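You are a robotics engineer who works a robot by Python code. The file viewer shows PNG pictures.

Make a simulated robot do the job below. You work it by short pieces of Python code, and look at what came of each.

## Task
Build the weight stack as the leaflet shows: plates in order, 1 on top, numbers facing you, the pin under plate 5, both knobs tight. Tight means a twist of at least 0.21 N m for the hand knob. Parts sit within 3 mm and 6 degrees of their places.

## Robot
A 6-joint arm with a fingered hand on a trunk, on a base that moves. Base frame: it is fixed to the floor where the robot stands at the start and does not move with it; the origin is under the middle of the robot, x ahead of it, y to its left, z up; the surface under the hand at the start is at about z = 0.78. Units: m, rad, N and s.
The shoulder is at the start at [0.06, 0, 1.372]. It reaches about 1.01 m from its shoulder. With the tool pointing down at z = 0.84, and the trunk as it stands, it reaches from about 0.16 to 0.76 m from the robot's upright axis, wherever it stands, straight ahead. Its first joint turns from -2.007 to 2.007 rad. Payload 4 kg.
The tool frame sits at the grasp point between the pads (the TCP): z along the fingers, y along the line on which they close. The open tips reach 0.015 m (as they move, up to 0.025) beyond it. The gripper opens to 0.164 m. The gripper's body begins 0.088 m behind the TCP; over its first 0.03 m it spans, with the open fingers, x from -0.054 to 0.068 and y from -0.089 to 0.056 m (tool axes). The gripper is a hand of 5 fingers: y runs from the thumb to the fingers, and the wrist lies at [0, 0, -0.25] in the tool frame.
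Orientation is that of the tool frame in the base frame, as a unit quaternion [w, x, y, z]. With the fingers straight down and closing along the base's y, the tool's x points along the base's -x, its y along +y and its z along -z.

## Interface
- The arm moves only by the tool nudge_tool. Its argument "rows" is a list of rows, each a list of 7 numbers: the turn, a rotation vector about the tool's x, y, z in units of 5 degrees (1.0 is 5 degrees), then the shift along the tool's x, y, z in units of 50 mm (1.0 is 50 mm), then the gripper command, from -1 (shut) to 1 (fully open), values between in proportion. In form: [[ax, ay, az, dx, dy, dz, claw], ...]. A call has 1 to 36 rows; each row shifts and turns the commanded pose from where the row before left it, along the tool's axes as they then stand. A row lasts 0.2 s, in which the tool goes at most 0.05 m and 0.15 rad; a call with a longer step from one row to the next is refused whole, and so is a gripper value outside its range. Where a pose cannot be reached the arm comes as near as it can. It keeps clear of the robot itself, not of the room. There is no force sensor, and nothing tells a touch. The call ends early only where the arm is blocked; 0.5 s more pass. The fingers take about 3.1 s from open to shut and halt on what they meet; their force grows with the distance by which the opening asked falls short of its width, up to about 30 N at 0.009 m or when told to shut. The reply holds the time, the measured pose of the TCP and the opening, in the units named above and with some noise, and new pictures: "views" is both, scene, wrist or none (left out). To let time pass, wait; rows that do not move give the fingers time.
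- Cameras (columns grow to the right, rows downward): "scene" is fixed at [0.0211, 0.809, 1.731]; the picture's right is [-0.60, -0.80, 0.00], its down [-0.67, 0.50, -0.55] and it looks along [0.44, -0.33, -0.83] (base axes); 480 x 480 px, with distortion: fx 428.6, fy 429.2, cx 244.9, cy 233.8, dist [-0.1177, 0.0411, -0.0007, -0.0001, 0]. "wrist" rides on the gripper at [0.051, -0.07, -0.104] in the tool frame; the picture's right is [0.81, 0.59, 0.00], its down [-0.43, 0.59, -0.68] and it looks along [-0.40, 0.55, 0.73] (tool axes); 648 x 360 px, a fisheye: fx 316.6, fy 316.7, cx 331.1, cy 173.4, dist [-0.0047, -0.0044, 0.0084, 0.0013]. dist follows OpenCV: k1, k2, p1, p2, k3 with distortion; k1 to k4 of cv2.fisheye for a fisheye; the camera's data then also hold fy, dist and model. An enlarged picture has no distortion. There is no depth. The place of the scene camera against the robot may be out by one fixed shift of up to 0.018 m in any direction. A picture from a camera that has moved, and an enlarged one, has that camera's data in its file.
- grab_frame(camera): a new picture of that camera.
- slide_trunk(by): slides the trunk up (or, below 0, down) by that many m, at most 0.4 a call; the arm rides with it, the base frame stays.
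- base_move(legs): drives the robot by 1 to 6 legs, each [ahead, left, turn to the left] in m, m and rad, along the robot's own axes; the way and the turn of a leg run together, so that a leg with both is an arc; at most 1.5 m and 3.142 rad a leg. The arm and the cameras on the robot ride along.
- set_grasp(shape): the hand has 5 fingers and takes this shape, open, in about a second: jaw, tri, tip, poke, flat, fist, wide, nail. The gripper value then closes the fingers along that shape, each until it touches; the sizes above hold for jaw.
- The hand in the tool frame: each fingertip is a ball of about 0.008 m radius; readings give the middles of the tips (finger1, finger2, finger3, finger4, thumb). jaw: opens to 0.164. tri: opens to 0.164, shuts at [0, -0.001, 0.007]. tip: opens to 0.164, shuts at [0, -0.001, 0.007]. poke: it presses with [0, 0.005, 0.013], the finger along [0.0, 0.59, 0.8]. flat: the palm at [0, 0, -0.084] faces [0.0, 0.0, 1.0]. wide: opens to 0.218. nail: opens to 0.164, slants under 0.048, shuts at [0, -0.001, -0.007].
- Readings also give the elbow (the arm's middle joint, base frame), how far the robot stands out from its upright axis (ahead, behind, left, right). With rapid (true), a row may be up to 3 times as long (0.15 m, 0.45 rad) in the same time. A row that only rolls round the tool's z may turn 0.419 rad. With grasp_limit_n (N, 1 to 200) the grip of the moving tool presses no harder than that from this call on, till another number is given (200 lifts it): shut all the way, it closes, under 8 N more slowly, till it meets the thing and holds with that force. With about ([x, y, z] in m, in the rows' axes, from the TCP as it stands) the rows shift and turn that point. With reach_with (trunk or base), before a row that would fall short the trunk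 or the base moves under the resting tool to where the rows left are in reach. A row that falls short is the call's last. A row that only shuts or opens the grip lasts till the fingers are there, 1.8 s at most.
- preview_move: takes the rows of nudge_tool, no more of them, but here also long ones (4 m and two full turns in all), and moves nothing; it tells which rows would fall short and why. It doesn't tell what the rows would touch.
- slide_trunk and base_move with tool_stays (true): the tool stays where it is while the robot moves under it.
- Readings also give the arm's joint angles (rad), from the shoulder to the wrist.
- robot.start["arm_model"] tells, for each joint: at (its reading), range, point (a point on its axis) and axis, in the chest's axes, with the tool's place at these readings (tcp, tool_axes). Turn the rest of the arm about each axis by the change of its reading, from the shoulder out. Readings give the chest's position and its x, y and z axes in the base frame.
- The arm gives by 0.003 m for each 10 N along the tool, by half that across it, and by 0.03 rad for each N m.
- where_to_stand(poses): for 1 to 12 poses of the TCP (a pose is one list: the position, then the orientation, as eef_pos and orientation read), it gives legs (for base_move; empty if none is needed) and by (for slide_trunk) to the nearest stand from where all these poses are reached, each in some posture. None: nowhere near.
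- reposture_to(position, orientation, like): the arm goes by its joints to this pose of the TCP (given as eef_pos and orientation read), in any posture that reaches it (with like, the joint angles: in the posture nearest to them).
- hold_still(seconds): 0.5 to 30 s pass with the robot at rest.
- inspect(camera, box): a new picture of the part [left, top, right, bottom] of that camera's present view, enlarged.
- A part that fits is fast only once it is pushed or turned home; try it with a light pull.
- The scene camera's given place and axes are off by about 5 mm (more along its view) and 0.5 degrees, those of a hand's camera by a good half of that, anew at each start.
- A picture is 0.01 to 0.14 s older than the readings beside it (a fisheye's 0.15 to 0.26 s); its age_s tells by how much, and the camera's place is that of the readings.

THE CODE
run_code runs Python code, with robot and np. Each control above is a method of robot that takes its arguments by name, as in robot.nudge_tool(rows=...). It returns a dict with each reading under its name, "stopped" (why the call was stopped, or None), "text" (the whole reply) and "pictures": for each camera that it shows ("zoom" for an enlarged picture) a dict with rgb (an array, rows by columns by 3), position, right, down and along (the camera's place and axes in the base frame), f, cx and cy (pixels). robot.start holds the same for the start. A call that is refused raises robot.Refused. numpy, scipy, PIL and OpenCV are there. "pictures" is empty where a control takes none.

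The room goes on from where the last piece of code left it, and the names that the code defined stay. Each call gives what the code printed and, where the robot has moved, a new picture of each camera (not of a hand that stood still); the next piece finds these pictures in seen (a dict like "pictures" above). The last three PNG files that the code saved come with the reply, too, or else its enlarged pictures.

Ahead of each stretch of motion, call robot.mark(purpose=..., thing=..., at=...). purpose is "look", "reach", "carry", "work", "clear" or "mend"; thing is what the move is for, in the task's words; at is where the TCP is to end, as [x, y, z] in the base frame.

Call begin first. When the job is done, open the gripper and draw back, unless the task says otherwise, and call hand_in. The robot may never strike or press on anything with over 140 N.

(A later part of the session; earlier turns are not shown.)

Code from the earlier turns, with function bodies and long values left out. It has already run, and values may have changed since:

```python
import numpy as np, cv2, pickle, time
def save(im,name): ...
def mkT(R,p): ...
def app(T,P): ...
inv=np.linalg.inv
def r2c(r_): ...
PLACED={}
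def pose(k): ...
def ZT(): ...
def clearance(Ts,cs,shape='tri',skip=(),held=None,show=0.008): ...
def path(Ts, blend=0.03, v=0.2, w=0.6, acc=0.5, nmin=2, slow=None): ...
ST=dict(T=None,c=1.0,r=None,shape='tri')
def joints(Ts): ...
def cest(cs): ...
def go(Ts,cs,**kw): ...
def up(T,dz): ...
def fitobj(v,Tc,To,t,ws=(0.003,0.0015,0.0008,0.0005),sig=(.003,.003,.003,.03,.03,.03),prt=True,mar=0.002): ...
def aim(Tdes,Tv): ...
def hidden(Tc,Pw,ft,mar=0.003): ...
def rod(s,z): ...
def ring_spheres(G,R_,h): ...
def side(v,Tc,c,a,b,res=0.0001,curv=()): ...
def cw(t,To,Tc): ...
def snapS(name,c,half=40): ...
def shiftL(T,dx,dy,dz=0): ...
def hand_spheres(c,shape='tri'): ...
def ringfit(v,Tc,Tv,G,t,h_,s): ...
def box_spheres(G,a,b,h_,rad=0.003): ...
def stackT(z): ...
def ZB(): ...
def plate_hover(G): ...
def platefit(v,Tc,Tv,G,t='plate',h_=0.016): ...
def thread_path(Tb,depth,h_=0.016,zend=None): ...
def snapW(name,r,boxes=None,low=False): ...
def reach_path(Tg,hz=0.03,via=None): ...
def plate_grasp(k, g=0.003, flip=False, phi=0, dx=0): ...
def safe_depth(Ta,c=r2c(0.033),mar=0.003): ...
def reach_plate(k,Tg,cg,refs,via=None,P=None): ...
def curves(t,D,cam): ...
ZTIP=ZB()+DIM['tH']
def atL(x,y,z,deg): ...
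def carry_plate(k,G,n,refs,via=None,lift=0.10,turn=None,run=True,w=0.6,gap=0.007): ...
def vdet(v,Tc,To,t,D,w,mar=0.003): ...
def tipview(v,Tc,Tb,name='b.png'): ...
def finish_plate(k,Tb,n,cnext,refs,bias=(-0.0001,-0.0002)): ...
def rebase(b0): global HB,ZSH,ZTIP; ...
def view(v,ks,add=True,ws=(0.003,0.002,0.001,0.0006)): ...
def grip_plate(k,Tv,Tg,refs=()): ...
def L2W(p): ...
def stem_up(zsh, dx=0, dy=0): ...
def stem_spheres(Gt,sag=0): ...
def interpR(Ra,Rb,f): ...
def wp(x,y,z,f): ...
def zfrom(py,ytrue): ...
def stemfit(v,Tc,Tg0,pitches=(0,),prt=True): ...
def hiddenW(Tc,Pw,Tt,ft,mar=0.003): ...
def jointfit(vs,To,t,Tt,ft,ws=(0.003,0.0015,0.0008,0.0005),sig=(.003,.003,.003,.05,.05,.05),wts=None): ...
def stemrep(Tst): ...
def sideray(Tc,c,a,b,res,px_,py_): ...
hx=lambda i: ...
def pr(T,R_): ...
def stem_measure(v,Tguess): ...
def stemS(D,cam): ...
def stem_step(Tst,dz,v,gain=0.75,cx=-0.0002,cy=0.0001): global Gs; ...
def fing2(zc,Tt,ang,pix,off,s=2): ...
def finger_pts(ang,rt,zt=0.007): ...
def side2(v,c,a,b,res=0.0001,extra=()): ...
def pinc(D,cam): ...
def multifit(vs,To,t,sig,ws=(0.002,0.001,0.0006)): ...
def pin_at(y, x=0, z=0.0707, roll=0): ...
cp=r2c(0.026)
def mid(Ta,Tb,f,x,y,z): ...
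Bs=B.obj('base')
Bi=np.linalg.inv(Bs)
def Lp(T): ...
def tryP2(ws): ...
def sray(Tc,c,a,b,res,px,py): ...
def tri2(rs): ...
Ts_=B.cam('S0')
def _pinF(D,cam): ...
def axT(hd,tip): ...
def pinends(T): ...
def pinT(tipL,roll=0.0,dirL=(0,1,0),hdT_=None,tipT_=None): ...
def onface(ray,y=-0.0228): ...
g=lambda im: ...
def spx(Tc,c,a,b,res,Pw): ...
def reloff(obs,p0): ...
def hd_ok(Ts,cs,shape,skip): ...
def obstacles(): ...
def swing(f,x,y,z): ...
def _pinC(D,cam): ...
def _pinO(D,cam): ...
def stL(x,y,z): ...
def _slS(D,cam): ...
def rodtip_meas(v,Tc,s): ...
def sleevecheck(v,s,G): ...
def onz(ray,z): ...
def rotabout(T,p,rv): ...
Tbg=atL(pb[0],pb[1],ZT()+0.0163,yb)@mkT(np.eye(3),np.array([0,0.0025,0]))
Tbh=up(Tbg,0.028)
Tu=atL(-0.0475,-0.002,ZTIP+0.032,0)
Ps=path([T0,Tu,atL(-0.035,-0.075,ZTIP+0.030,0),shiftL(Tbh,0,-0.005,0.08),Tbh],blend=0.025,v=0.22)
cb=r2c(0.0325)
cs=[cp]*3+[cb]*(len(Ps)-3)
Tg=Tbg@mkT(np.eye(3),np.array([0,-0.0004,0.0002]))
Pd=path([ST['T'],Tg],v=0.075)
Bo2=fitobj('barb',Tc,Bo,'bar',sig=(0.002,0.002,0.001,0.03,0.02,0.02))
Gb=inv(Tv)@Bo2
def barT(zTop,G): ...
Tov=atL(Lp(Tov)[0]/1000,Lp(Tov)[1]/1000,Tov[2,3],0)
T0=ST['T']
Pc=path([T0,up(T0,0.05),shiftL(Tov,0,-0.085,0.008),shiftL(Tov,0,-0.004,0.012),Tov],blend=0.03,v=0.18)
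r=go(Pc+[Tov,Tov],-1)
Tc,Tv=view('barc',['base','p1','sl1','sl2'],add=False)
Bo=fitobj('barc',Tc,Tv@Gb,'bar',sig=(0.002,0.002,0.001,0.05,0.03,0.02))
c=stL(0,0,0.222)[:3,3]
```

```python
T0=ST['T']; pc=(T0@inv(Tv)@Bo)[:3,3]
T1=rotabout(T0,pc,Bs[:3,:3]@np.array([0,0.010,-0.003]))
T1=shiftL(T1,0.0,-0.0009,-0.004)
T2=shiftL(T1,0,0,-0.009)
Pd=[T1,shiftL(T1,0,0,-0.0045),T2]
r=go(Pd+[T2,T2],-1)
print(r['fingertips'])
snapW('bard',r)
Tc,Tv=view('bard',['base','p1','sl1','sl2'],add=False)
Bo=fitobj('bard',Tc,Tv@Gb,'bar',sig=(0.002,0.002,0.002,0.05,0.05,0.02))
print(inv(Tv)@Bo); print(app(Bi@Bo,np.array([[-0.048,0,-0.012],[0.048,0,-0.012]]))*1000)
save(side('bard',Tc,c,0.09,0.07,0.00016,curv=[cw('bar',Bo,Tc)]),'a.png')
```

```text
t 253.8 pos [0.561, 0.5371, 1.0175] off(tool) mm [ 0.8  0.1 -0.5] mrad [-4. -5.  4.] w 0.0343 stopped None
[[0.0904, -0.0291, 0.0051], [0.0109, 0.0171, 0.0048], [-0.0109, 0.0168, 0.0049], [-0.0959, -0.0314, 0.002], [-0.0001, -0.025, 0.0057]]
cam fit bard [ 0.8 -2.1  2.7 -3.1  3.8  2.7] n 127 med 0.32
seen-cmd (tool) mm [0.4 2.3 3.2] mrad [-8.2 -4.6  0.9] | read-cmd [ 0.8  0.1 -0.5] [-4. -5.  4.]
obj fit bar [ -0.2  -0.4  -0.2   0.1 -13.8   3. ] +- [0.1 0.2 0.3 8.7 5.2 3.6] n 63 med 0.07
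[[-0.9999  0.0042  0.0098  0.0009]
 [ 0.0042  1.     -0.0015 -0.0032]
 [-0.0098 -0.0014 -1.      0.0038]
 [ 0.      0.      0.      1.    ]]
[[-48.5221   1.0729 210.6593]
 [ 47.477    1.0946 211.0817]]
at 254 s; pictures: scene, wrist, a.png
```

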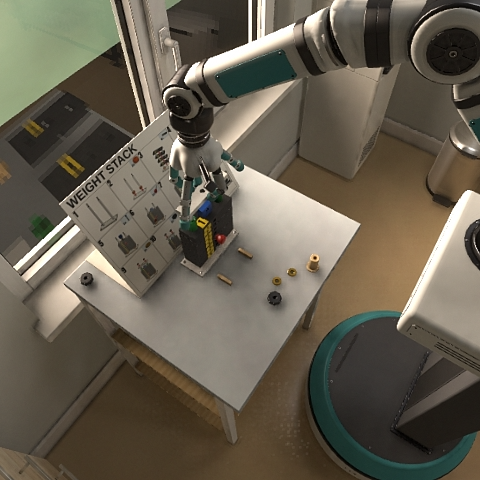

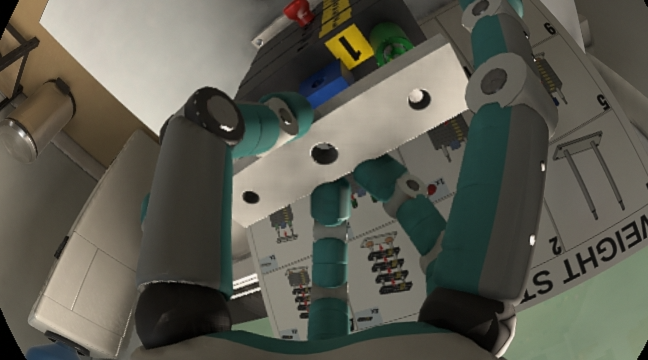

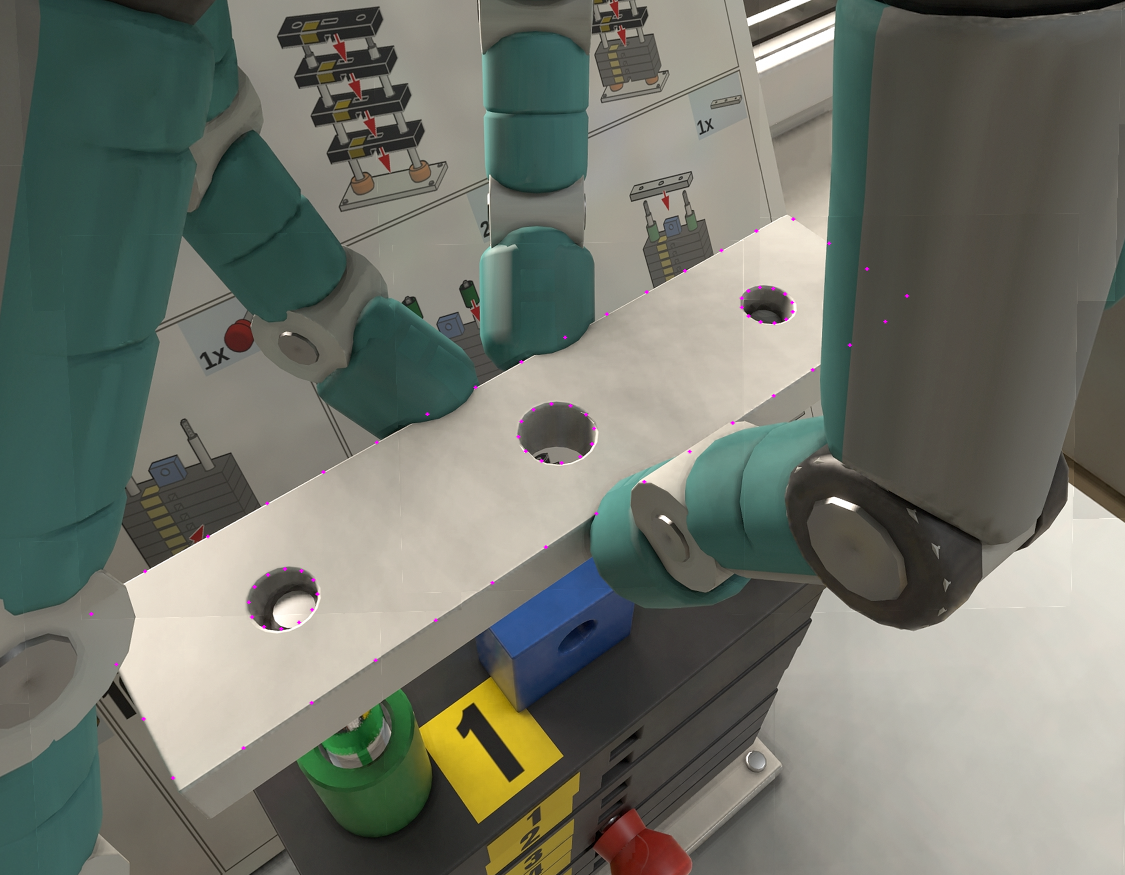

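```python
T0=ST['T']; T3=T0.copy(); T3[2,3]=0.9995
Pd=path([T0,T3],v=0.04); print(len(Pd))
r=go(Pd+[T3,T3],-1)
print(r['fingertips'])
snapW('bare',r)
Tc,Tv=view('bare',['base','p1','sl1','sl2'],add=False)
Bo=fitobj('bare',Tc,Tv@Gb,'bar',sig=(0.002,0.002,0.002,0.05,0.05,0.02))
print(inv(Tv)@Bo); print(app(Bi@Bo,np.array([[-0.048,0,-0.012],[0.048,0,-0.012]]))*1000)
snapS('Sbare',c,50)
save(side('bare',Tc,c,0.09,0.07,0.00016,curv=[cw('bar',Bo,Tc)]),'a.png')
save(side('Sbare',Ts_,c,0.09,0.07,0.00016,curv=[cw('bar',PLACED['bar'],Ts_)]),'b.png')
```

```text
3
t 254.9 pos [0.5612, 0.5356, 1.0] off(tool) mm [-0.7 -0.2 -0.5] mrad [-4. -5.  4.] w 0.0342 stopped None
[[0.0904, -0.0291, 0.0051], [0.0109, 0.0171, 0.0048], [-0.0109, 0.0168, 0.0049], [-0.0959, -0.0314, 0.002], [-0.0001, -0.025, 0.0057]]
cam fit bare [-0.6 -1.2  2.8 -1.5  2.9  2.4] n 94 med 0.23
seen-cmd (tool) mm [-0.6  1.6  2.2] mrad [-5.  -2.7  1.5] | read-cmd [-0.7 -0.2 -0.5] [-4. -5.  4.]
obj fit bar [ -0.1  -0.4   0.   -1.1 -13.   -0.4] +- [0.1 0.2 0.3 8.6 5.1 3.6] n 62 med 0.09
[[-1.      0.0008  0.009   0.0008]
 [ 0.0008  1.     -0.0002 -0.0031]
 [-0.009  -0.0002 -1.      0.0036]
 [ 0.      0.      0.      1.    ]]
[[-47.5209   0.5741 194.4772]
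 [ 48.4783   0.2119 194.6342]]
at 255 s; pictures: scene, wrist, a.png, b.png
```

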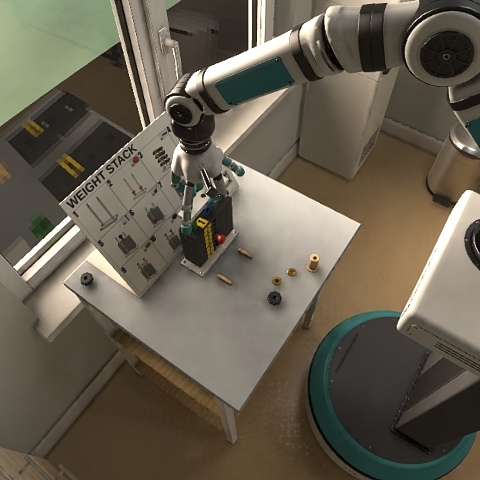

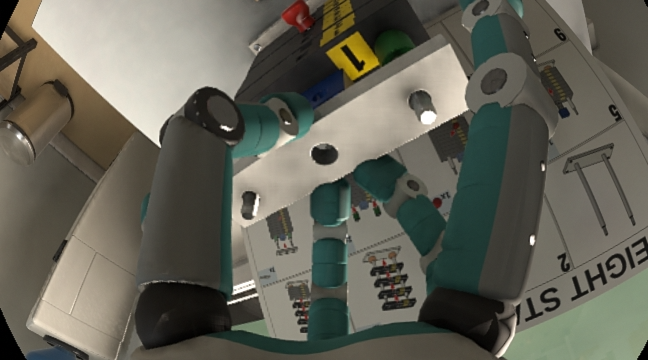

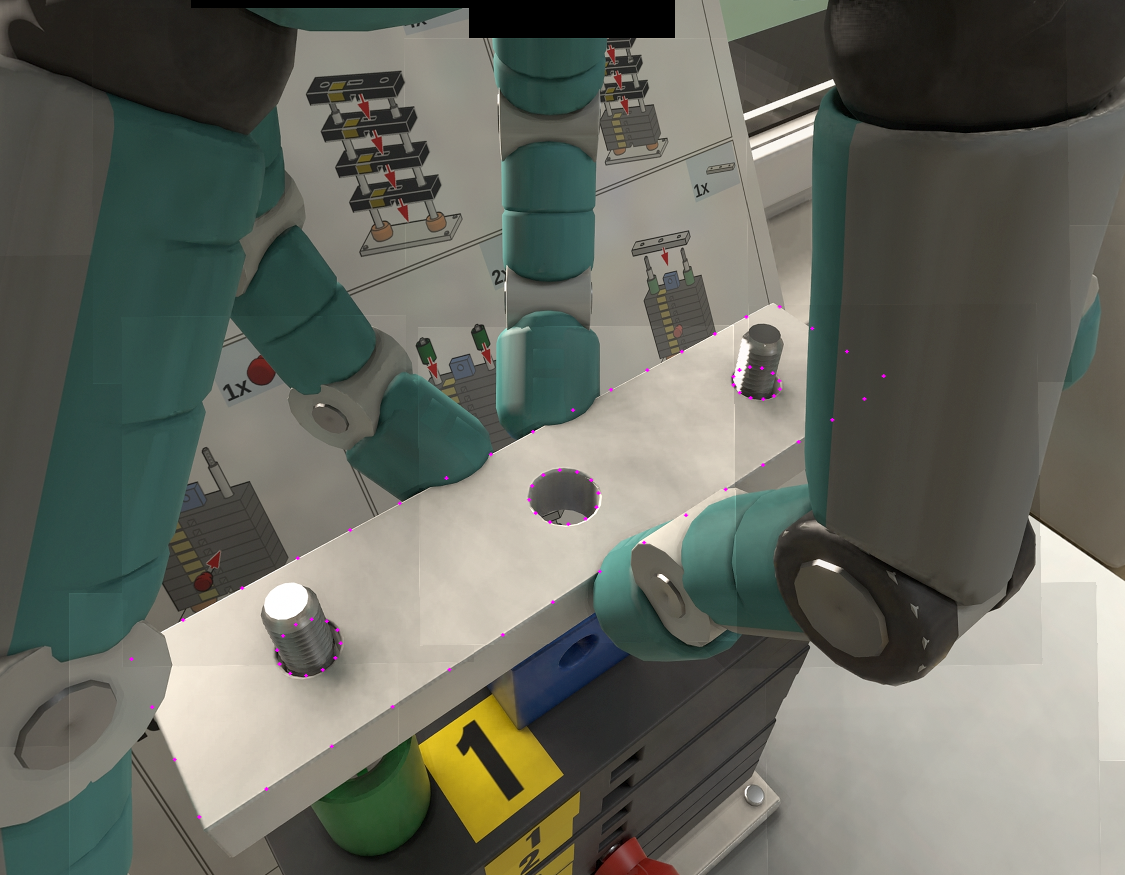

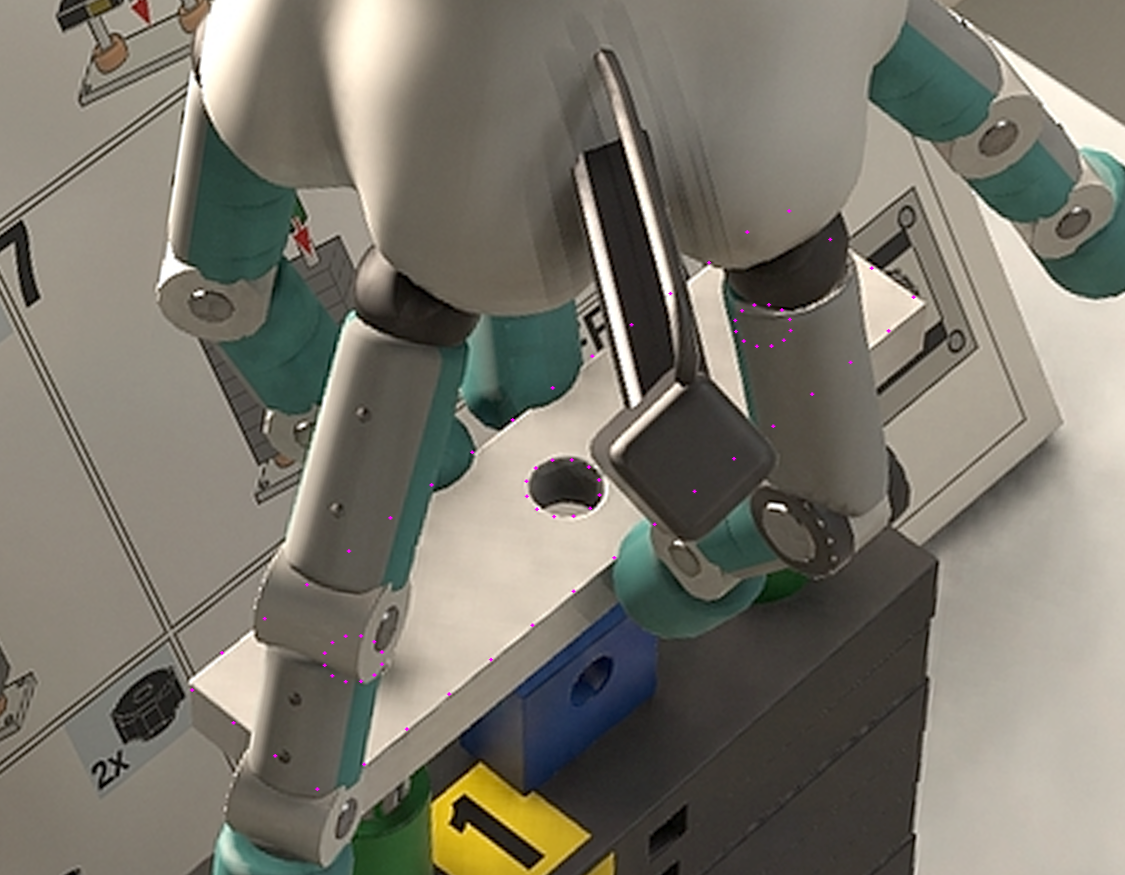

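```python
robot.mark(purpose='clear',thing='top bar',at=[float(x) for x in up(ST['T'],0.035)[:3,3]])
r=robot.set_grasp(shape='nail'); print(r['text'])
ST['r']=r; ST['c']=1.0; ST['shape']='nail'
snapS('Snail',c,80)
save(side('Snail',Ts_,stL(0,0,0.25)[:3,3],0.16,0.14,0.0003),'a.png')
```

```text
time: 255.8
eef_pos: [0.56, 0.5371, 0.9997]
orientation: [-0.001, 0.584, 0.812, 0.003]
gripper_width: 0.154
shape: nail
fingertips: [[0.1109, -0.0366, -0.0087], [0.0499, 0.0701, 0.0077], [-0.0514, 0.0707, 0.0085], [-0.1093, -0.0347, -0.0084], [-0.0007, -0.0856, 0.0079]]
joint angles: [-0.267, 0.625, 0.0, 1.539, 0.005, 0.97, 0.269]
elbow: [0.2654, 0.3328, 1.4428]
trunk travel left (down, up): [-0.71, 0.28]
robot x, y, heading: [0.0123, 0.1773, 0.332]
stands out: [0.719, 0.324, 0.308, 0.308]
chest position: [0.0123, 0.1807, 1.1817]
chest axes: [[0.9454, 0.326, -0.0018], [-0.326, 0.9454, -0.0015], [0.0012, 0.002, 1.0]]
at 256 s; pictures: scene, wrist, a.png
```

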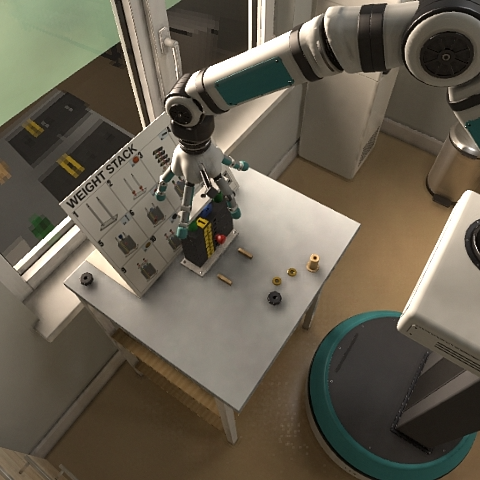

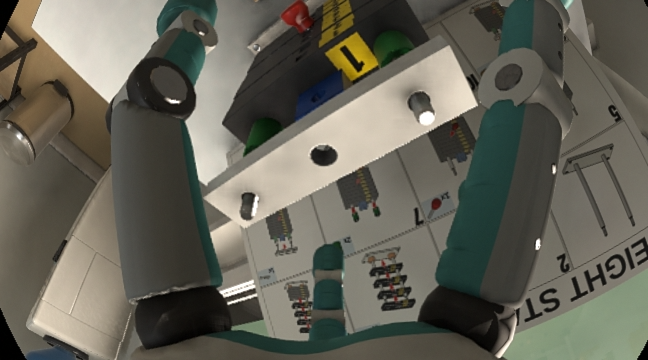

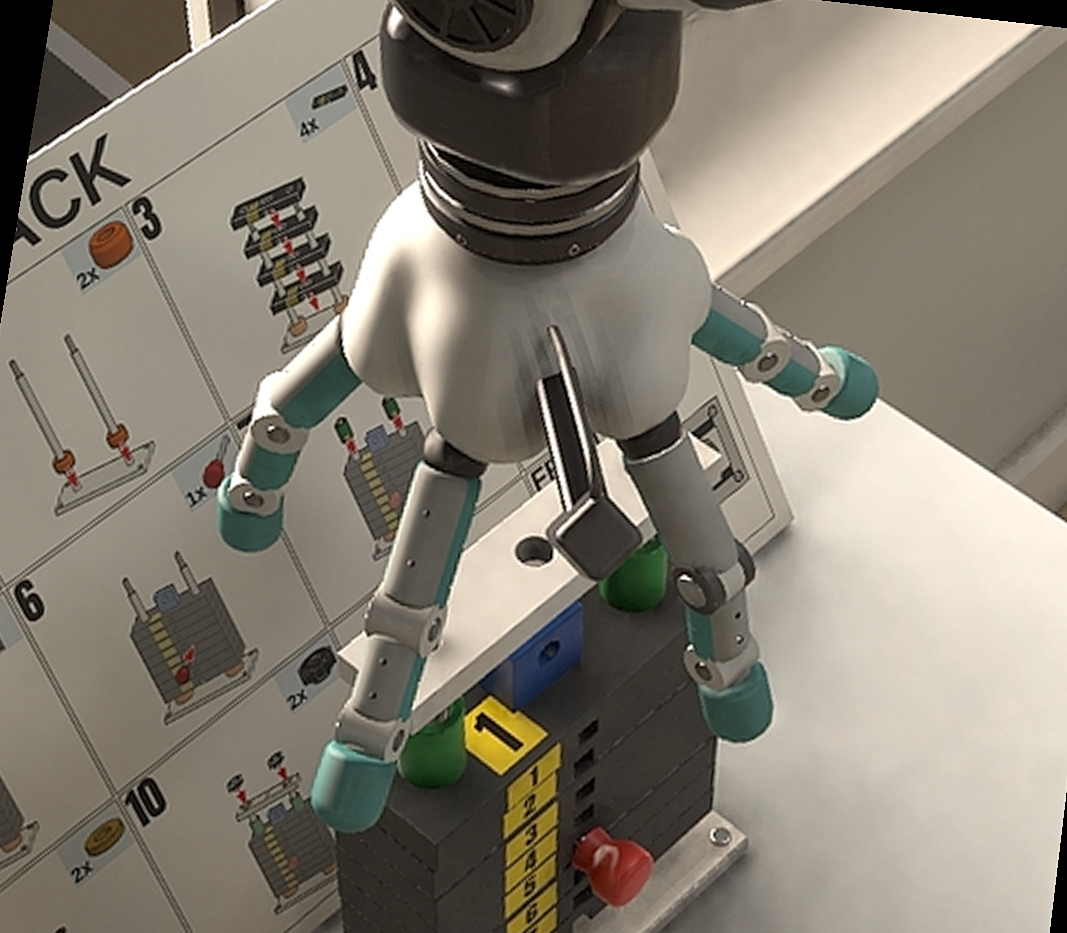

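```python
for k in ['wa1','wa2']:
  p=Lp(pose(k))/1000
  for deg in range(-90,91,15):
    T=atL(p[0],p[1],ZT()+0.010,deg); print(k,deg,end=' '); clearance([T],[r2c(0.025)],shape='tri',skip=(k,'table'),show=0.012); print('     ',end=''); clearance([T],[r2c(0.018)],shape='held',skip=(k,'table'),show=0.012)
```

```text
wa1 -90 clear: kn1/th -3.7@0, wa2/f3 -1.5@0 (1 rows)
     clear: kn1/th -1.5@0, wa2/f3 3.6@0 (1 rows)
wa1 -75 clear: kn1/th -10.3@0, wa2/f3 -2.9@0, sup0/f1 0.8@0 (1 rows)
     clear: kn1/th -5.5@0, wa2/f3 2.7@0, sup0/f1 6.9@0 (1 rows)
wa1 -60 clear: kn1/th -11.3@0, wa2/f3 -0.0@0 (1 rows)
     clear: kn1/th -5.6@0, wa2/f3 4.6@0 (1 rows)
wa1 -45 clear: kn1/th -6.1@0, wa2/f3 6.2@0 (1 rows)
     clear: kn1/th -3.5@0, wa2/f3 9.1@0 (1 rows)
wa1 -30 clear: kn1/th 2.4@0, holder/f4 6.1@0 (1 rows)
     clear: kn1/th 3.5@0, holderfoot/f4 3.7@0, holder/f4 7.5@0 (1 rows)
wa1 -15 clear: holder/f4 -17.1@0, holderfoot/f4 9.3@0, kn1/th 11.6@0 (1 rows)
     clear: holder/f4 -11.6@0, holderfoot/f4 -7.9@0, kn1/th 11.7@0 (1 rows)
wa1 0 clear: holder/f4 2.9@0 (1 rows)
     clear: holderfoot/f4 0.8@0, holder/f4 4.7@0 (1 rows)
wa1 15 clear: all over 12 mm (1 rows)
     clear: all over 12 mm (1 rows)
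wa1 30 clear: wa2/th 8.1@0, kn1/f2 11.0@0 (1 rows)
     clear: wa2/th 10.5@0, kn1/f2 11.2@0 (1 rows)
wa1 45 clear: wa2/th 1.4@0, kn1/f2 1.8@0 (1 rows)
     clear: kn1/f2 2.9@0, wa2/th 5.6@0 (1 rows)
wa1 60 clear: kn1/f2 -6.6@0, wa2/th -2.6@0 (1 rows)
     clear: kn1/f2 -3.9@0, wa2/th 2.9@0 (1 rows)
wa1 75 clear: kn1/f2 -11.3@0, wa2/th -2.3@0 (1 rows)
     clear: kn1/f2 -5.6@0, wa2/th 3.1@0 (1 rows)
wa1 90 clear: kn1/f2 -10.0@0, wa2/th 2.2@0, sup1/f4 5.7@0 (1 rows)
     clear: sup1/f4 -7.6@0, kn1/f2 -5.4@0, wa2/th 6.2@0 (1 rows)
wa2 -90 clear: holder/f3 -17.5@0, holderfoot/f3 1.5@0, wa1/th 2.2@0, sup1/f1 7.8@0 (1 rows)
     clear: holder/f3 -13.3@0, wa1/th 6.2@0, holderfoot/f3 6.6@0, sup1/f1 9.4@0 (1 rows)
wa2 -75 clear: holder/f3 -4.2@0, holderfoot/f3 4.2@0, wa1/th 9.1@0 (1 rows)
     clear: holder/f3 -4.2@0, holderfoot/f3 8.5@0, wa1/th 11.2@0 (1 rows)
wa2 -60 clear: holder/f3 8.8@0, holderfoot/f3 9.8@0 (1 rows)
     clear: holder/f3 8.8@0 (1 rows)
wa2 -45 clear: all over 12 mm (1 rows)
     clear: all over 12 mm (1 rows)
wa2 -30 clear: kn1/f1 11.0@0 (1 rows)
     clear: kn1/f1 -5.2@0, holder/f4 4.0@0 (1 rows)
wa2 -15 clear: kn1/f1 3.4@0 (1 rows)
     clear: kn1/f1 -15.3@0, holder/f4 2.9@0 (1 rows)
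wa2 0 clear: wa1/f2 5.2@0 (1 rows)
     clear: kn1/f1 -2.1@0, wa1/f2 8.5@0, holder/f4 11.7@0 (1 rows)
wa2 15 clear: wa1/f2 -0.7@0, holder/th 11.0@0, holderfoot/th 11.0@0 (1 rows)
     clear: wa1/f2 4.2@0, holder/th 11.0@0 (1 rows)
wa2 30 clear: wa1/f2 -3.0@0, holder/th -1.7@0, holderfoot/th 5.0@0 (1 rows)
     clear: holder/th -1.8@0, wa1/f2 2.7@0, holderfoot/th 9.2@0 (1 rows)
wa2 45 clear: holder/th -15.7@0, wa1/f2 -0.9@0, holderfoot/th 1.7@0 (1 rows)
     clear: holder/th -12.2@0, wa1/f2 4.0@0, holderfoot/th 6.7@0 (1 rows)
wa2 60 clear: holder/th -12.6@0, holderfoot/th 2.2@0, wa1/f2 4.8@0, wa1/f3 11.1@0 (1 rows)
     clear: holder/th -11.1@0, holderfoot/th 7.0@0, wa1/f2 8.1@0 (1 rows)
wa2 75 clear: holder/th 1.2@0, wa1/f3 3.9@0, holderfoot/th 6.1@0 (1 rows)
     clear: holder/th 1.2@0, wa1/f3 7.4@0, holderfoot/th 10.0@0 (1 rows)
wa2 90 clear: wa1/f3 -1.5@0 (1 rows)
     clear: wa1/f3 3.6@0 (1 rows)
at 256 s; pictures: none, as the robot has not moved
```

```python
p=Lp(pose('wa1'))/1000
cw_=r2c(0.024)
Twh=atL(p[0],p[1],ZT()+0.040,15)
T0=ST['T']; Tu=up(T0,0.042)
Ps=path([T0,Tu,atL(0.005,-0.095,Tu[2,3],5),up(Twh,0.09),Twh],blend=0.025,v=0.2)
cs=[1.0]+[cw_]*(len(Ps)-1)
ce=cest(cs); print(np.round(ce,2))
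joints(Ps); print([Lp(T).round(0) for T in Ps])
clearance(Ps,ce,shape='tri',skip=(),show=0.015)
clearance(Ps,[1.0]*len(Ps),shape='tri',skip=(),show=0.015)
```

```text
[ 1.    0.88  0.75  0.62  0.5   0.38  0.25  0.12  0.   -0.12 -0.25 -0.38]
q min [-0.37  0.34  1.52 -0.    0.33  0.11] max [-0.27  0.65  2.21  0.01  1.04  0.27] end [-0.37  0.65  2.17 -0.    0.33  0.11] err 0.0000 step 0.14
[array([  1.,   2., 224.]), array([  1.,  -1., 251.]), array([  2., -36., 254.]), array([  4., -75., 254.]), array([   6., -106.,  239.]), array([   8., -129.,  208.]), array([  11., -152.,  177.]), array([  13., -175.,  146.]), array([  15., -192.,  113.]), array([  15., -192.,   74.]), array([  15., -192.,   44.]), array([  15., -192.,   33.])]
clear: all over 15 mm (12 rows)
clear: sup1/f3 14.8@11 (12 rows)
at 256 s; pictures: none, as the robot has not moved
```

```python
robot.mark(purpose='reach',thing='brass washer',at=[float(x) for x in atL(p[0],p[1],ZT()+0.010,15)[:3,3]])
r=go(Ps+[Twh,Twh],cs+[cw_,cw_],grasp_limit_n=15)
print(r['fingertips'])
snapW('wa1a',r)
Tc,Tv=view('wa1a',['wa1','wa2','kn1','base'],add=False)
c=up(Twh,-0.02)[:3,3]; snapS('Swa1a',c,35)
save(side('wa1a',Tc,c,0.05,0.05,0.00011),'a.png')
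save(side('Swa1a',Ts_,c,0.06,0.06,0.00014),'b.png')
```

```text
t 259.3 pos [0.3829, 0.4597, 0.8182] off(tool) mm [-0.6  0.1  1.5] mrad [ 4. -2. -5.] w 0.0328 stopped None
[[0.1098, -0.0361, -0.0077], [0.0125, 0.018, -0.0086], [-0.0135, 0.0177, -0.0074], [-0.1109, -0.0361, -0.0101], [0.0005, -0.0245, -0.008]]
cam fit wa1a [ 0.7 -0.3  1.  -0.8  1.3 -2.3] n 79 med 0.12
seen-cmd (tool) mm [-1.6  0.6  2.2] mrad [ 4.7 -4.8 -6. ] | read-cmd [-0.6  0.1  1.5] [ 4. -2. -5.]
at 259 s; pictures: scene, wrist, a.png, b.png
```

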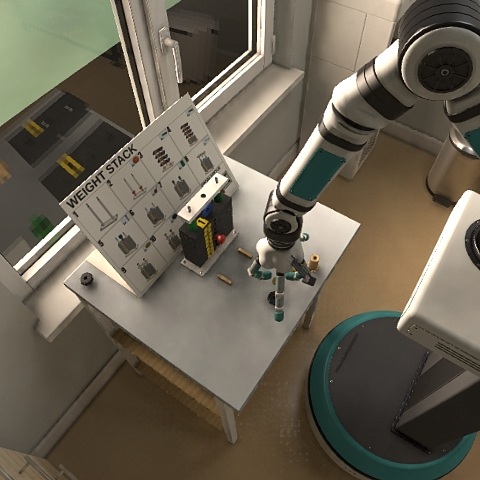

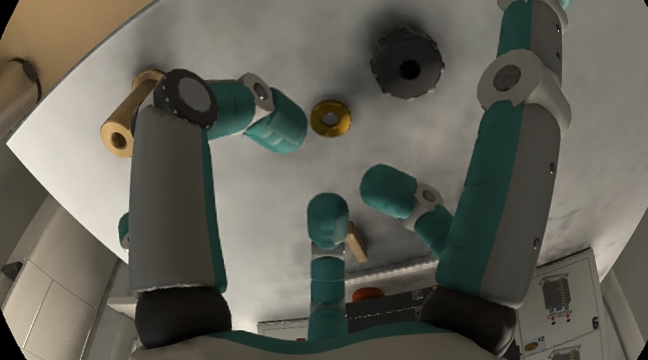

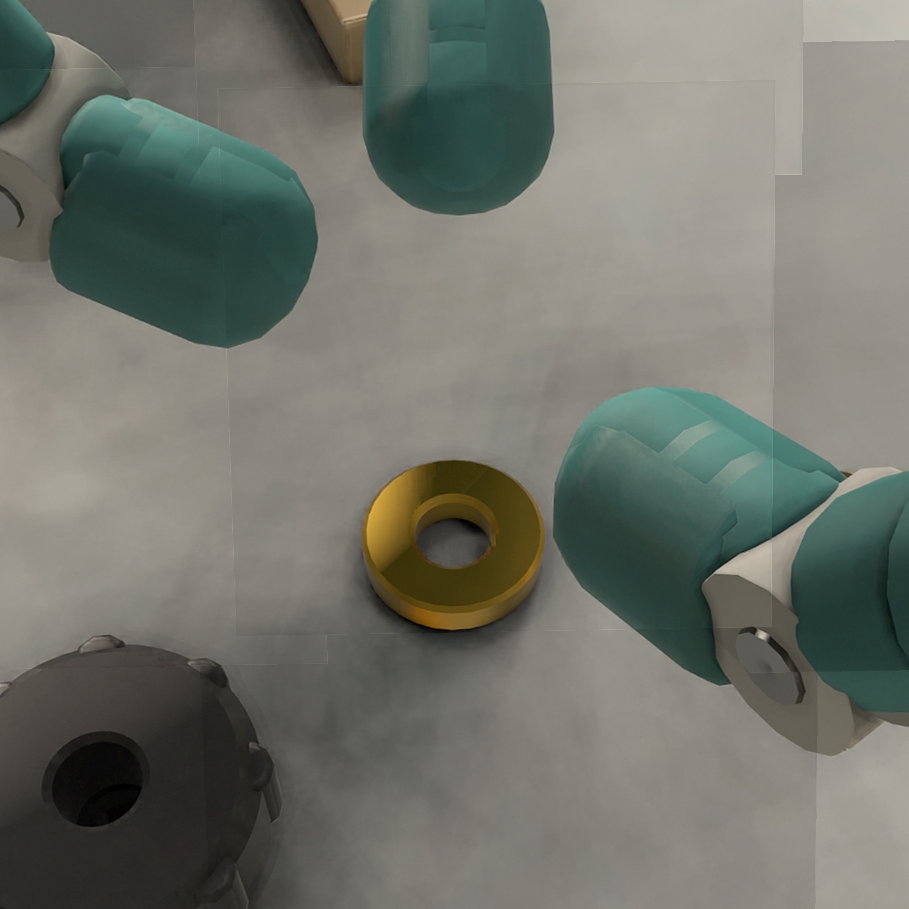

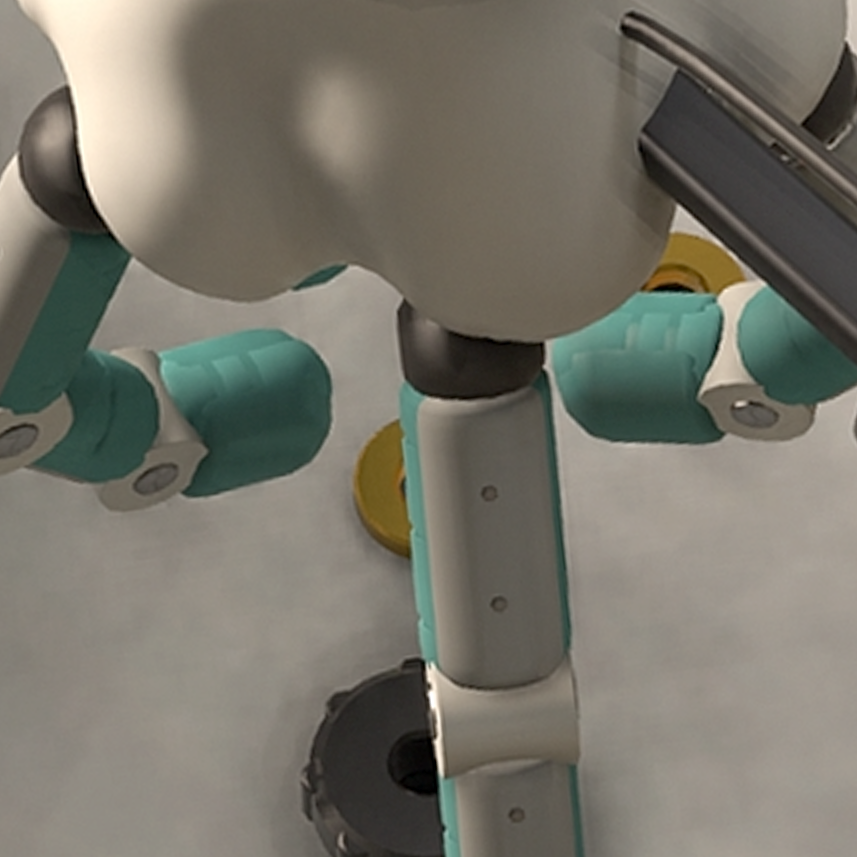

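```python
for nm,a,b in (('thumb dip',(770,665),(752,411)),('f2 dip',(3,203),(155,478))):
    q,e=tri2([sray(Tc,c,.05,.05,.00011,*a),sray(Ts_,c,.06,.06,.00014,*b)]); print(nm,app(inv(Tv),q[None])*1000,e)
# thumb side pin lies in the plane x=+8.5 mm of the tool
o,u=sray(Tc,c,.05,.05,.00011,770,665); o=app(inv(Tv),o[None])[0]; u=Tv[:3,:3].T@u
for x in (0.007,0.009,0.011): print(x,(o+u*(x-o[0])/u[0])*1000)
ft=np.array(r['fingertips'])
cur=[app(Tv,np.array([f+0.008*np.array([np.cos(a)*np.cos(b),np.sin(a)*np.cos(b),np.sin(b)]) for a in np.arange(0,6.28,0.3) for b in np.arange(-1.5,1.5,0.3)])) for f in ft[[1,2,4]]]
save(side('wa1a',Tc,c,0.06,0.06,0.00013,curv=cur),'a.png')
Wo=fitobj('wa1a',Tc,pose('wa1'),'washer',sig=(0.002,0.002,0.0005,0.003,0.003,0.001)); print((inv(Tv)@Wo)[:3,3]*1000)
```

```text
thumb dip [[  2.8389 -45.8604  -3.9944]] [np.float64(0.46074396692360065), np.float64(0.46074396692358904)]
f2 dip [[ 31.6184  31.2336 -12.8857]] [np.float64(0.04288409970182142), np.float64(0.04288409970194474)]
0.007 [  7.     -47.9057 -11.1552]
0.009 [  9.     -48.9742 -15.0833]
0.011 [ 11.     -50.0427 -19.0114]
obj fit washer [ 0.  -0.2 -0.1 -0.1  0.1  0. ] +- [0.1 0.3 0.5 3.  3.  1. ] n 30 med 0.12
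[ 1.7687 -0.683  32.7475]
at 259 s; pictures: a.png
```

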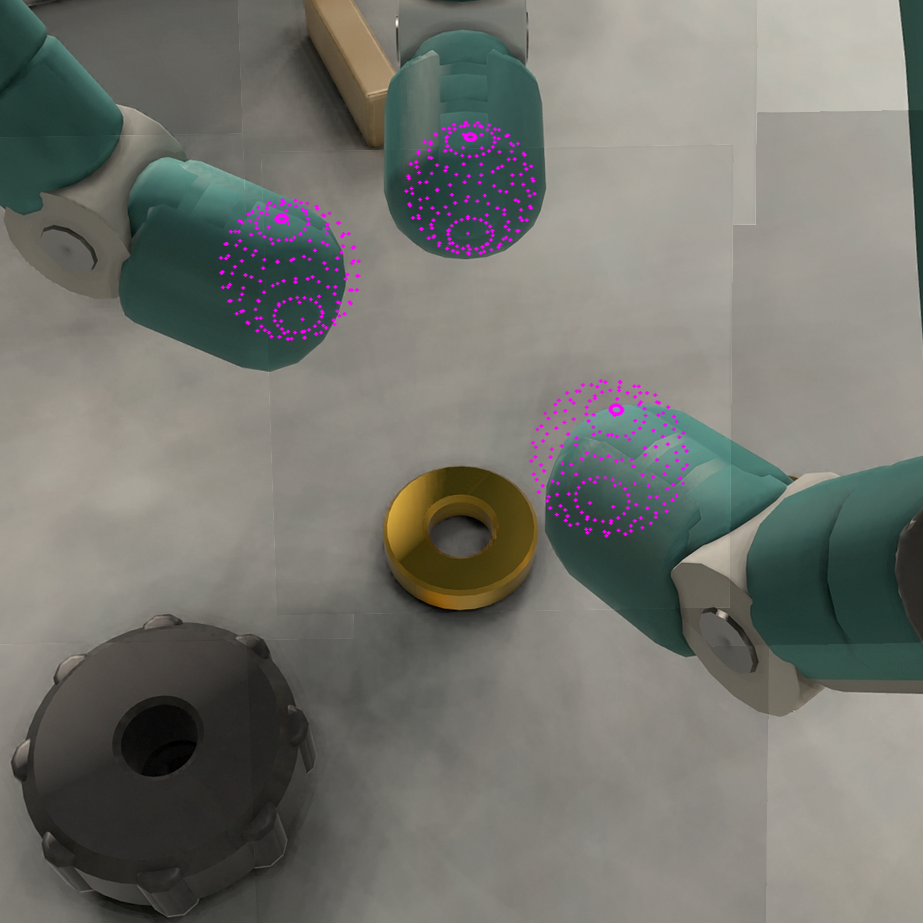

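```python
Tg=Twh@mkT(np.eye(3),np.array([0.0014,0.0003,0.0395]))
Tg1=up(Tg,0.005)
Pd=path([ST['T'],Tg1],v=0.08)+[up(Tg,0.002),Tg]
print([round(Lp(T)[2]-(ZT()-ZB())*1000,1) for T in Pd])
r=go(Pd+[Tg],cw_)
print(r['fingertips'], (r['eef_pos'][2]-ZT())*1000)
snapW('wa1b',r)
Tc,Tv=view('wa1b',['wa1','wa2','kn1','base'],add=False)
print((Tv[2,3]-ZT())*1000)
save(side('wa1b',Tc,Wo[:3,3],0.05,0.05,0.00011),'a.png')
```

```text
[np.float64(30.1), np.float64(15.4), np.float64(5.5), np.float64(2.5), np.float64(0.5)]
t 260.6 pos [0.3817, 0.4617, 0.78] off(tool) mm [ 0.4 -0.1  0.2] mrad [ 4. -2. -5.] w 0.0323 stopped None
[[0.1113, -0.0363, -0.0085], [0.0135, 0.0204, -0.0077], [-0.014, 0.0196, -0.0082], [-0.1135, -0.0373, -0.0107], [0.0001, -0.0243, -0.0066]] 0.2589818182289205
cam fit wa1b [-0.2  0.4  1.  -0.8  1.8 -1.2] n 90 med 0.17
seen-cmd (tool) mm [-0.5  1.2 -0.7] mrad [ 4.6 -3.2 -6.5] | read-cmd [ 0.4 -0.1  0.2] [ 4. -2. -5.]
1.1819745593152353
at 261 s; pictures: scene, wrist, a.png
```

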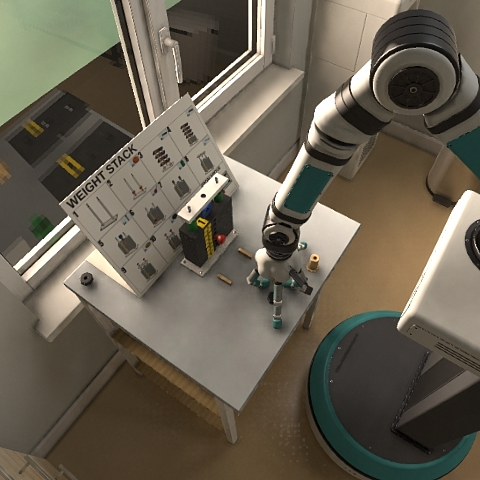

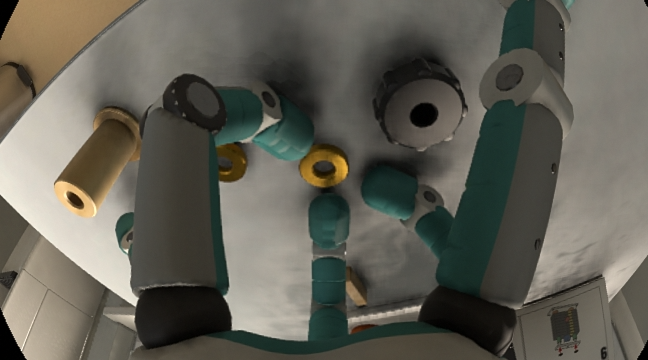

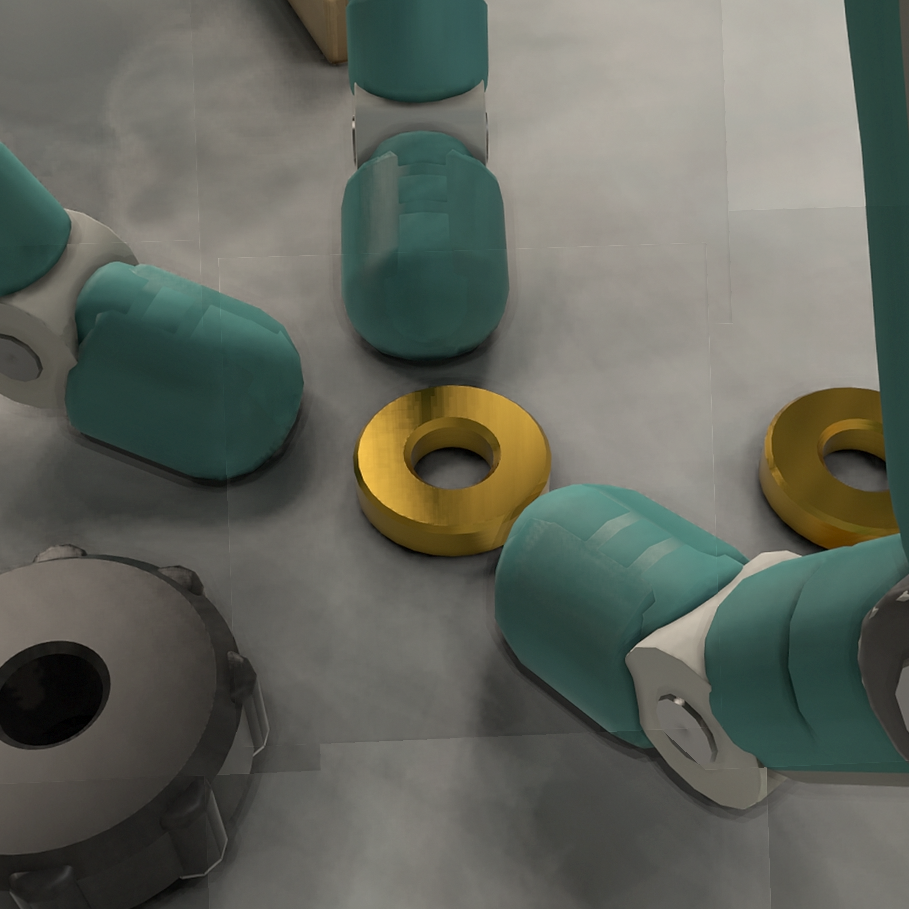

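```python
Tg2=up(Tg,-0.001)
r=go([Tg2,Tg2],[cw_,-1],grasp_limit_n=5)
print(r['fingertips'], (r['eef_pos'][2]-ZT())*1000)
snapW('wa1c',r)
Tc,Tv=view('wa1c',['wa2','kn1','base'],add=False)
print((Tv[2,3]-ZT())*1000)
save(side('wa1c',Tc,Wo[:3,3],0.04,0.04,0.0001),'a.png')
```

```text
t 261.5 pos [0.3823, 0.4615, 0.781] off(tool) mm [-0.1  0.3 -1.8] mrad [ 1. -3. -5.] w 0.0194 stopped None
[[0.1121, -0.036, -0.0101], [0.011, 0.0132, -0.0071], [-0.0101, 0.0137, -0.0072], [-0.1135, -0.0373, -0.0107], [0.0005, -0.0167, -0.0079]] 1.2589818182289214
cam fit wa1c [-0.3  1.   0.  -0.1 -0.1 -0. ] n 50 med 0.06
seen-cmd (tool) mm [-1.4  0.4 -1.6] mrad [ 3.2 -1.1 -4.2] | read-cmd [-0.1  0.3 -1.8] [ 1. -3. -5.]
1.061644733066025
at 261 s; pictures: scene, wrist, a.png
```

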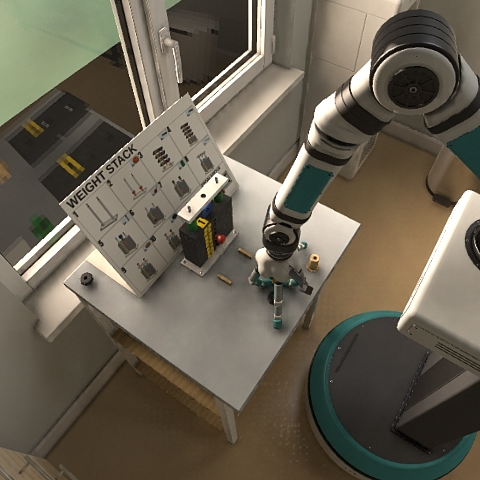

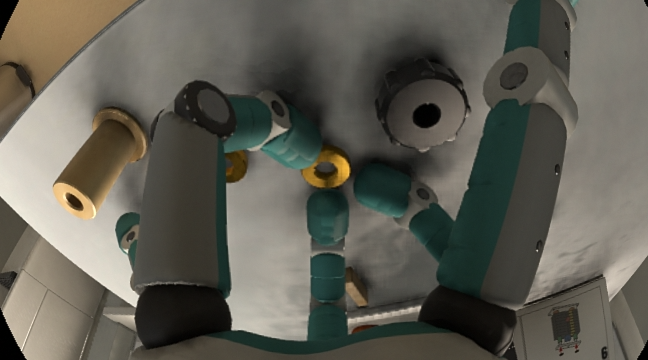

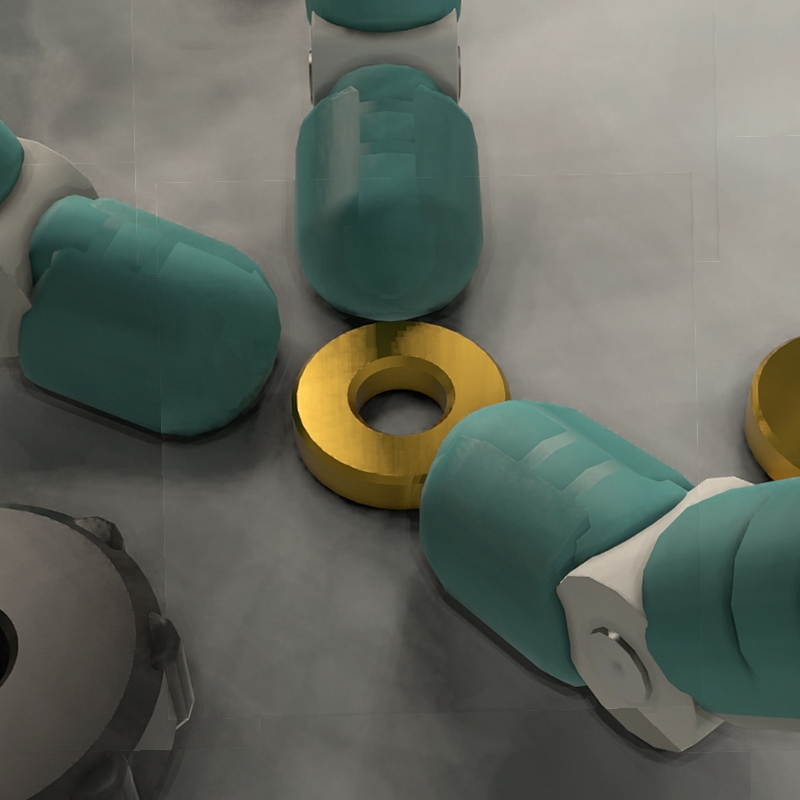

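```python
robot.mark(purpose='carry',thing='brass washer',at=[float(x) for x in atL(-0.048,0,ZB()+0.211,0)[:3,3]])
Pl=[Tg2,up(Tg2,0.006),up(Tg2,0.014),up(Tg2,0.022),up(Tg2,0.030)]
r=go(Pl+[Pl[-1]],-1)
print(r['fingertips'])
snapW('wa1d',r)
Tc,Tv=view('wa1d',['wa2','kn1','base'],add=False)
Wh=fitobj('wa1d',Tc,Tv@mkT(np.diag([-1,1,-1.]),np.array([0,0,-0.004])),'washer',sig=(0.002,0.002,0.002,0.1,0.1,0.001))
Gw=inv(Tv)@Wh; print(Gw)
save(side('wa1d',Tc,Tv[:3,3],0.04,0.04,0.0001,curv=[cw('washer',Wh,Tc)]),'a.png')
```

```text
t 263.0 pos [0.3823, 0.4609, 0.8093] off(tool) mm [-0.6 -0.  -0.1] mrad [ 4. -2. -5.] w 0.0173 stopped None
[[0.0971, -0.0313, 0.0018], [0.0092, 0.0136, -0.0077], [-0.0103, 0.013, -0.0076], [-0.0937, -0.0305, 0.0022], [-0.0001, -0.015, -0.0075]]
cam fit wa1d [ 0.  -1.   0.8 -0.7  0.1  0. ] n 50 med 0.13
seen-cmd (tool) mm [-1.5  1.6  1.6] mrad [ 3.5 -3.1 -3.5] | read-cmd [-0.6 -0.  -0.1] [ 4. -2. -5.]
obj fit washer [  0.    1.   -0.4 -91.   41.3  -0. ] +- [ 0.6  0.8  1.1 21.6 23.   1. ] n 37 med 0.16
[[-0.9991  0.0019 -0.0412 -0.    ]
 [-0.0019  0.9959  0.0908  0.001 ]
 [ 0.0412  0.0908 -0.995  -0.0036]
 [ 0.      0.      0.      1.    ]]
at 263 s; pictures: scene, wrist, a.png
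```

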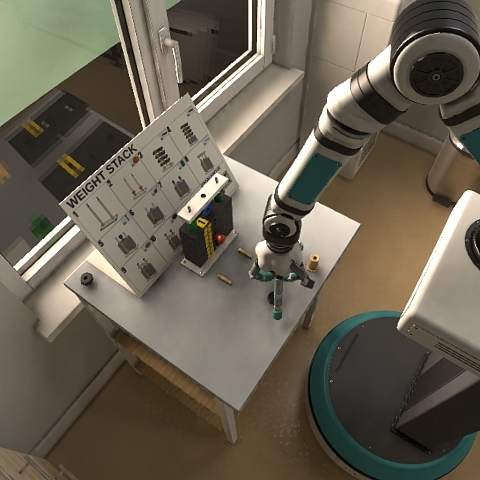

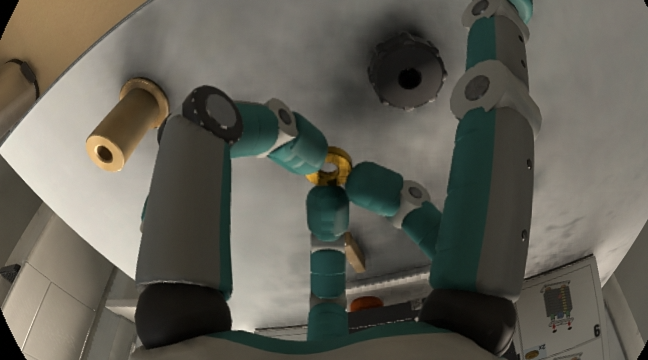

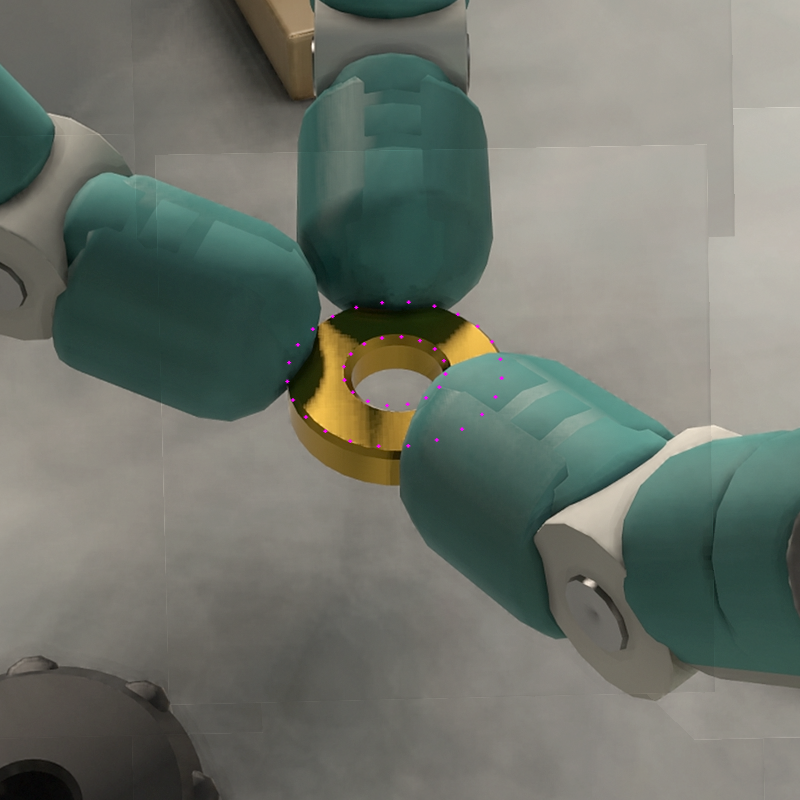

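```python
PLACED['wa1']=stL(0.048,0,0.2143)
def over(s,zTCP,deg,G,dz=0.0025):
    T=atL(0.048*s,0,zTCP,deg); pc=app(G,np.array([[0,0,-dz]]))[0]
    return T@mkT(np.eye(3),np.array([-pc[0],-pc[1],0]))
Tov=over(1,ZTIP+0.0070,15,Gw)
T0=ST['T']
Pc=path([T0,up(T0,0.04),shiftL(Tov,-0.008,-0.09,0.014),shiftL(Tov,0,-0.004,0.016),Tov],blend=0.03,v=0.16,acc=0.35)
joints(Pc); print([Lp(T).round(0) for T in Pc])
# the nail shape stands 14 mm higher than the tri model
clearance([up(T,0.008) for T in Pc],[r2c(0.017)]*len(Pc),shape='held',skip=('wa1','table'),show=0.02)
robot.mark(purpose='carry',thing='brass washer',at=[float(x) for x in over(1,ZB()+0.2107,15,Gw)[:3,3]])
```

```text
q min [-0.37  0.36  1.57 -0.    0.32 -0.06] max [-0.19  0.65  2.18 -0.    1.    0.11] end [-0.19  0.58  1.57 -0.    0.99 -0.06] err 0.0000 step 0.12
[array([  13., -192.,   31.]), array([  14., -192.,   54.]), array([  17., -180.,   83.]), array([  21., -165.,  110.]), array([  25., -149.,  138.]), array([  29., -134.,  166.]), array([  33., -118.,  193.]), array([  37., -103.,  221.]), array([ 41., -83., 242.]), array([ 44., -52., 243.]), array([ 47., -20., 244.]), array([ 48.,  -4., 236.]), array([ 48.,  -1., 228.])]
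clear: tipR/f2 7.3@12, tipR/f3 7.4@12, tipR/th 8.4@12, bar/f2 13.0@12, bar/f3 13.0@12, bar/th 13.0@12 (13 rows)
at 263 s; pictures: none, as the robot has not moved
```

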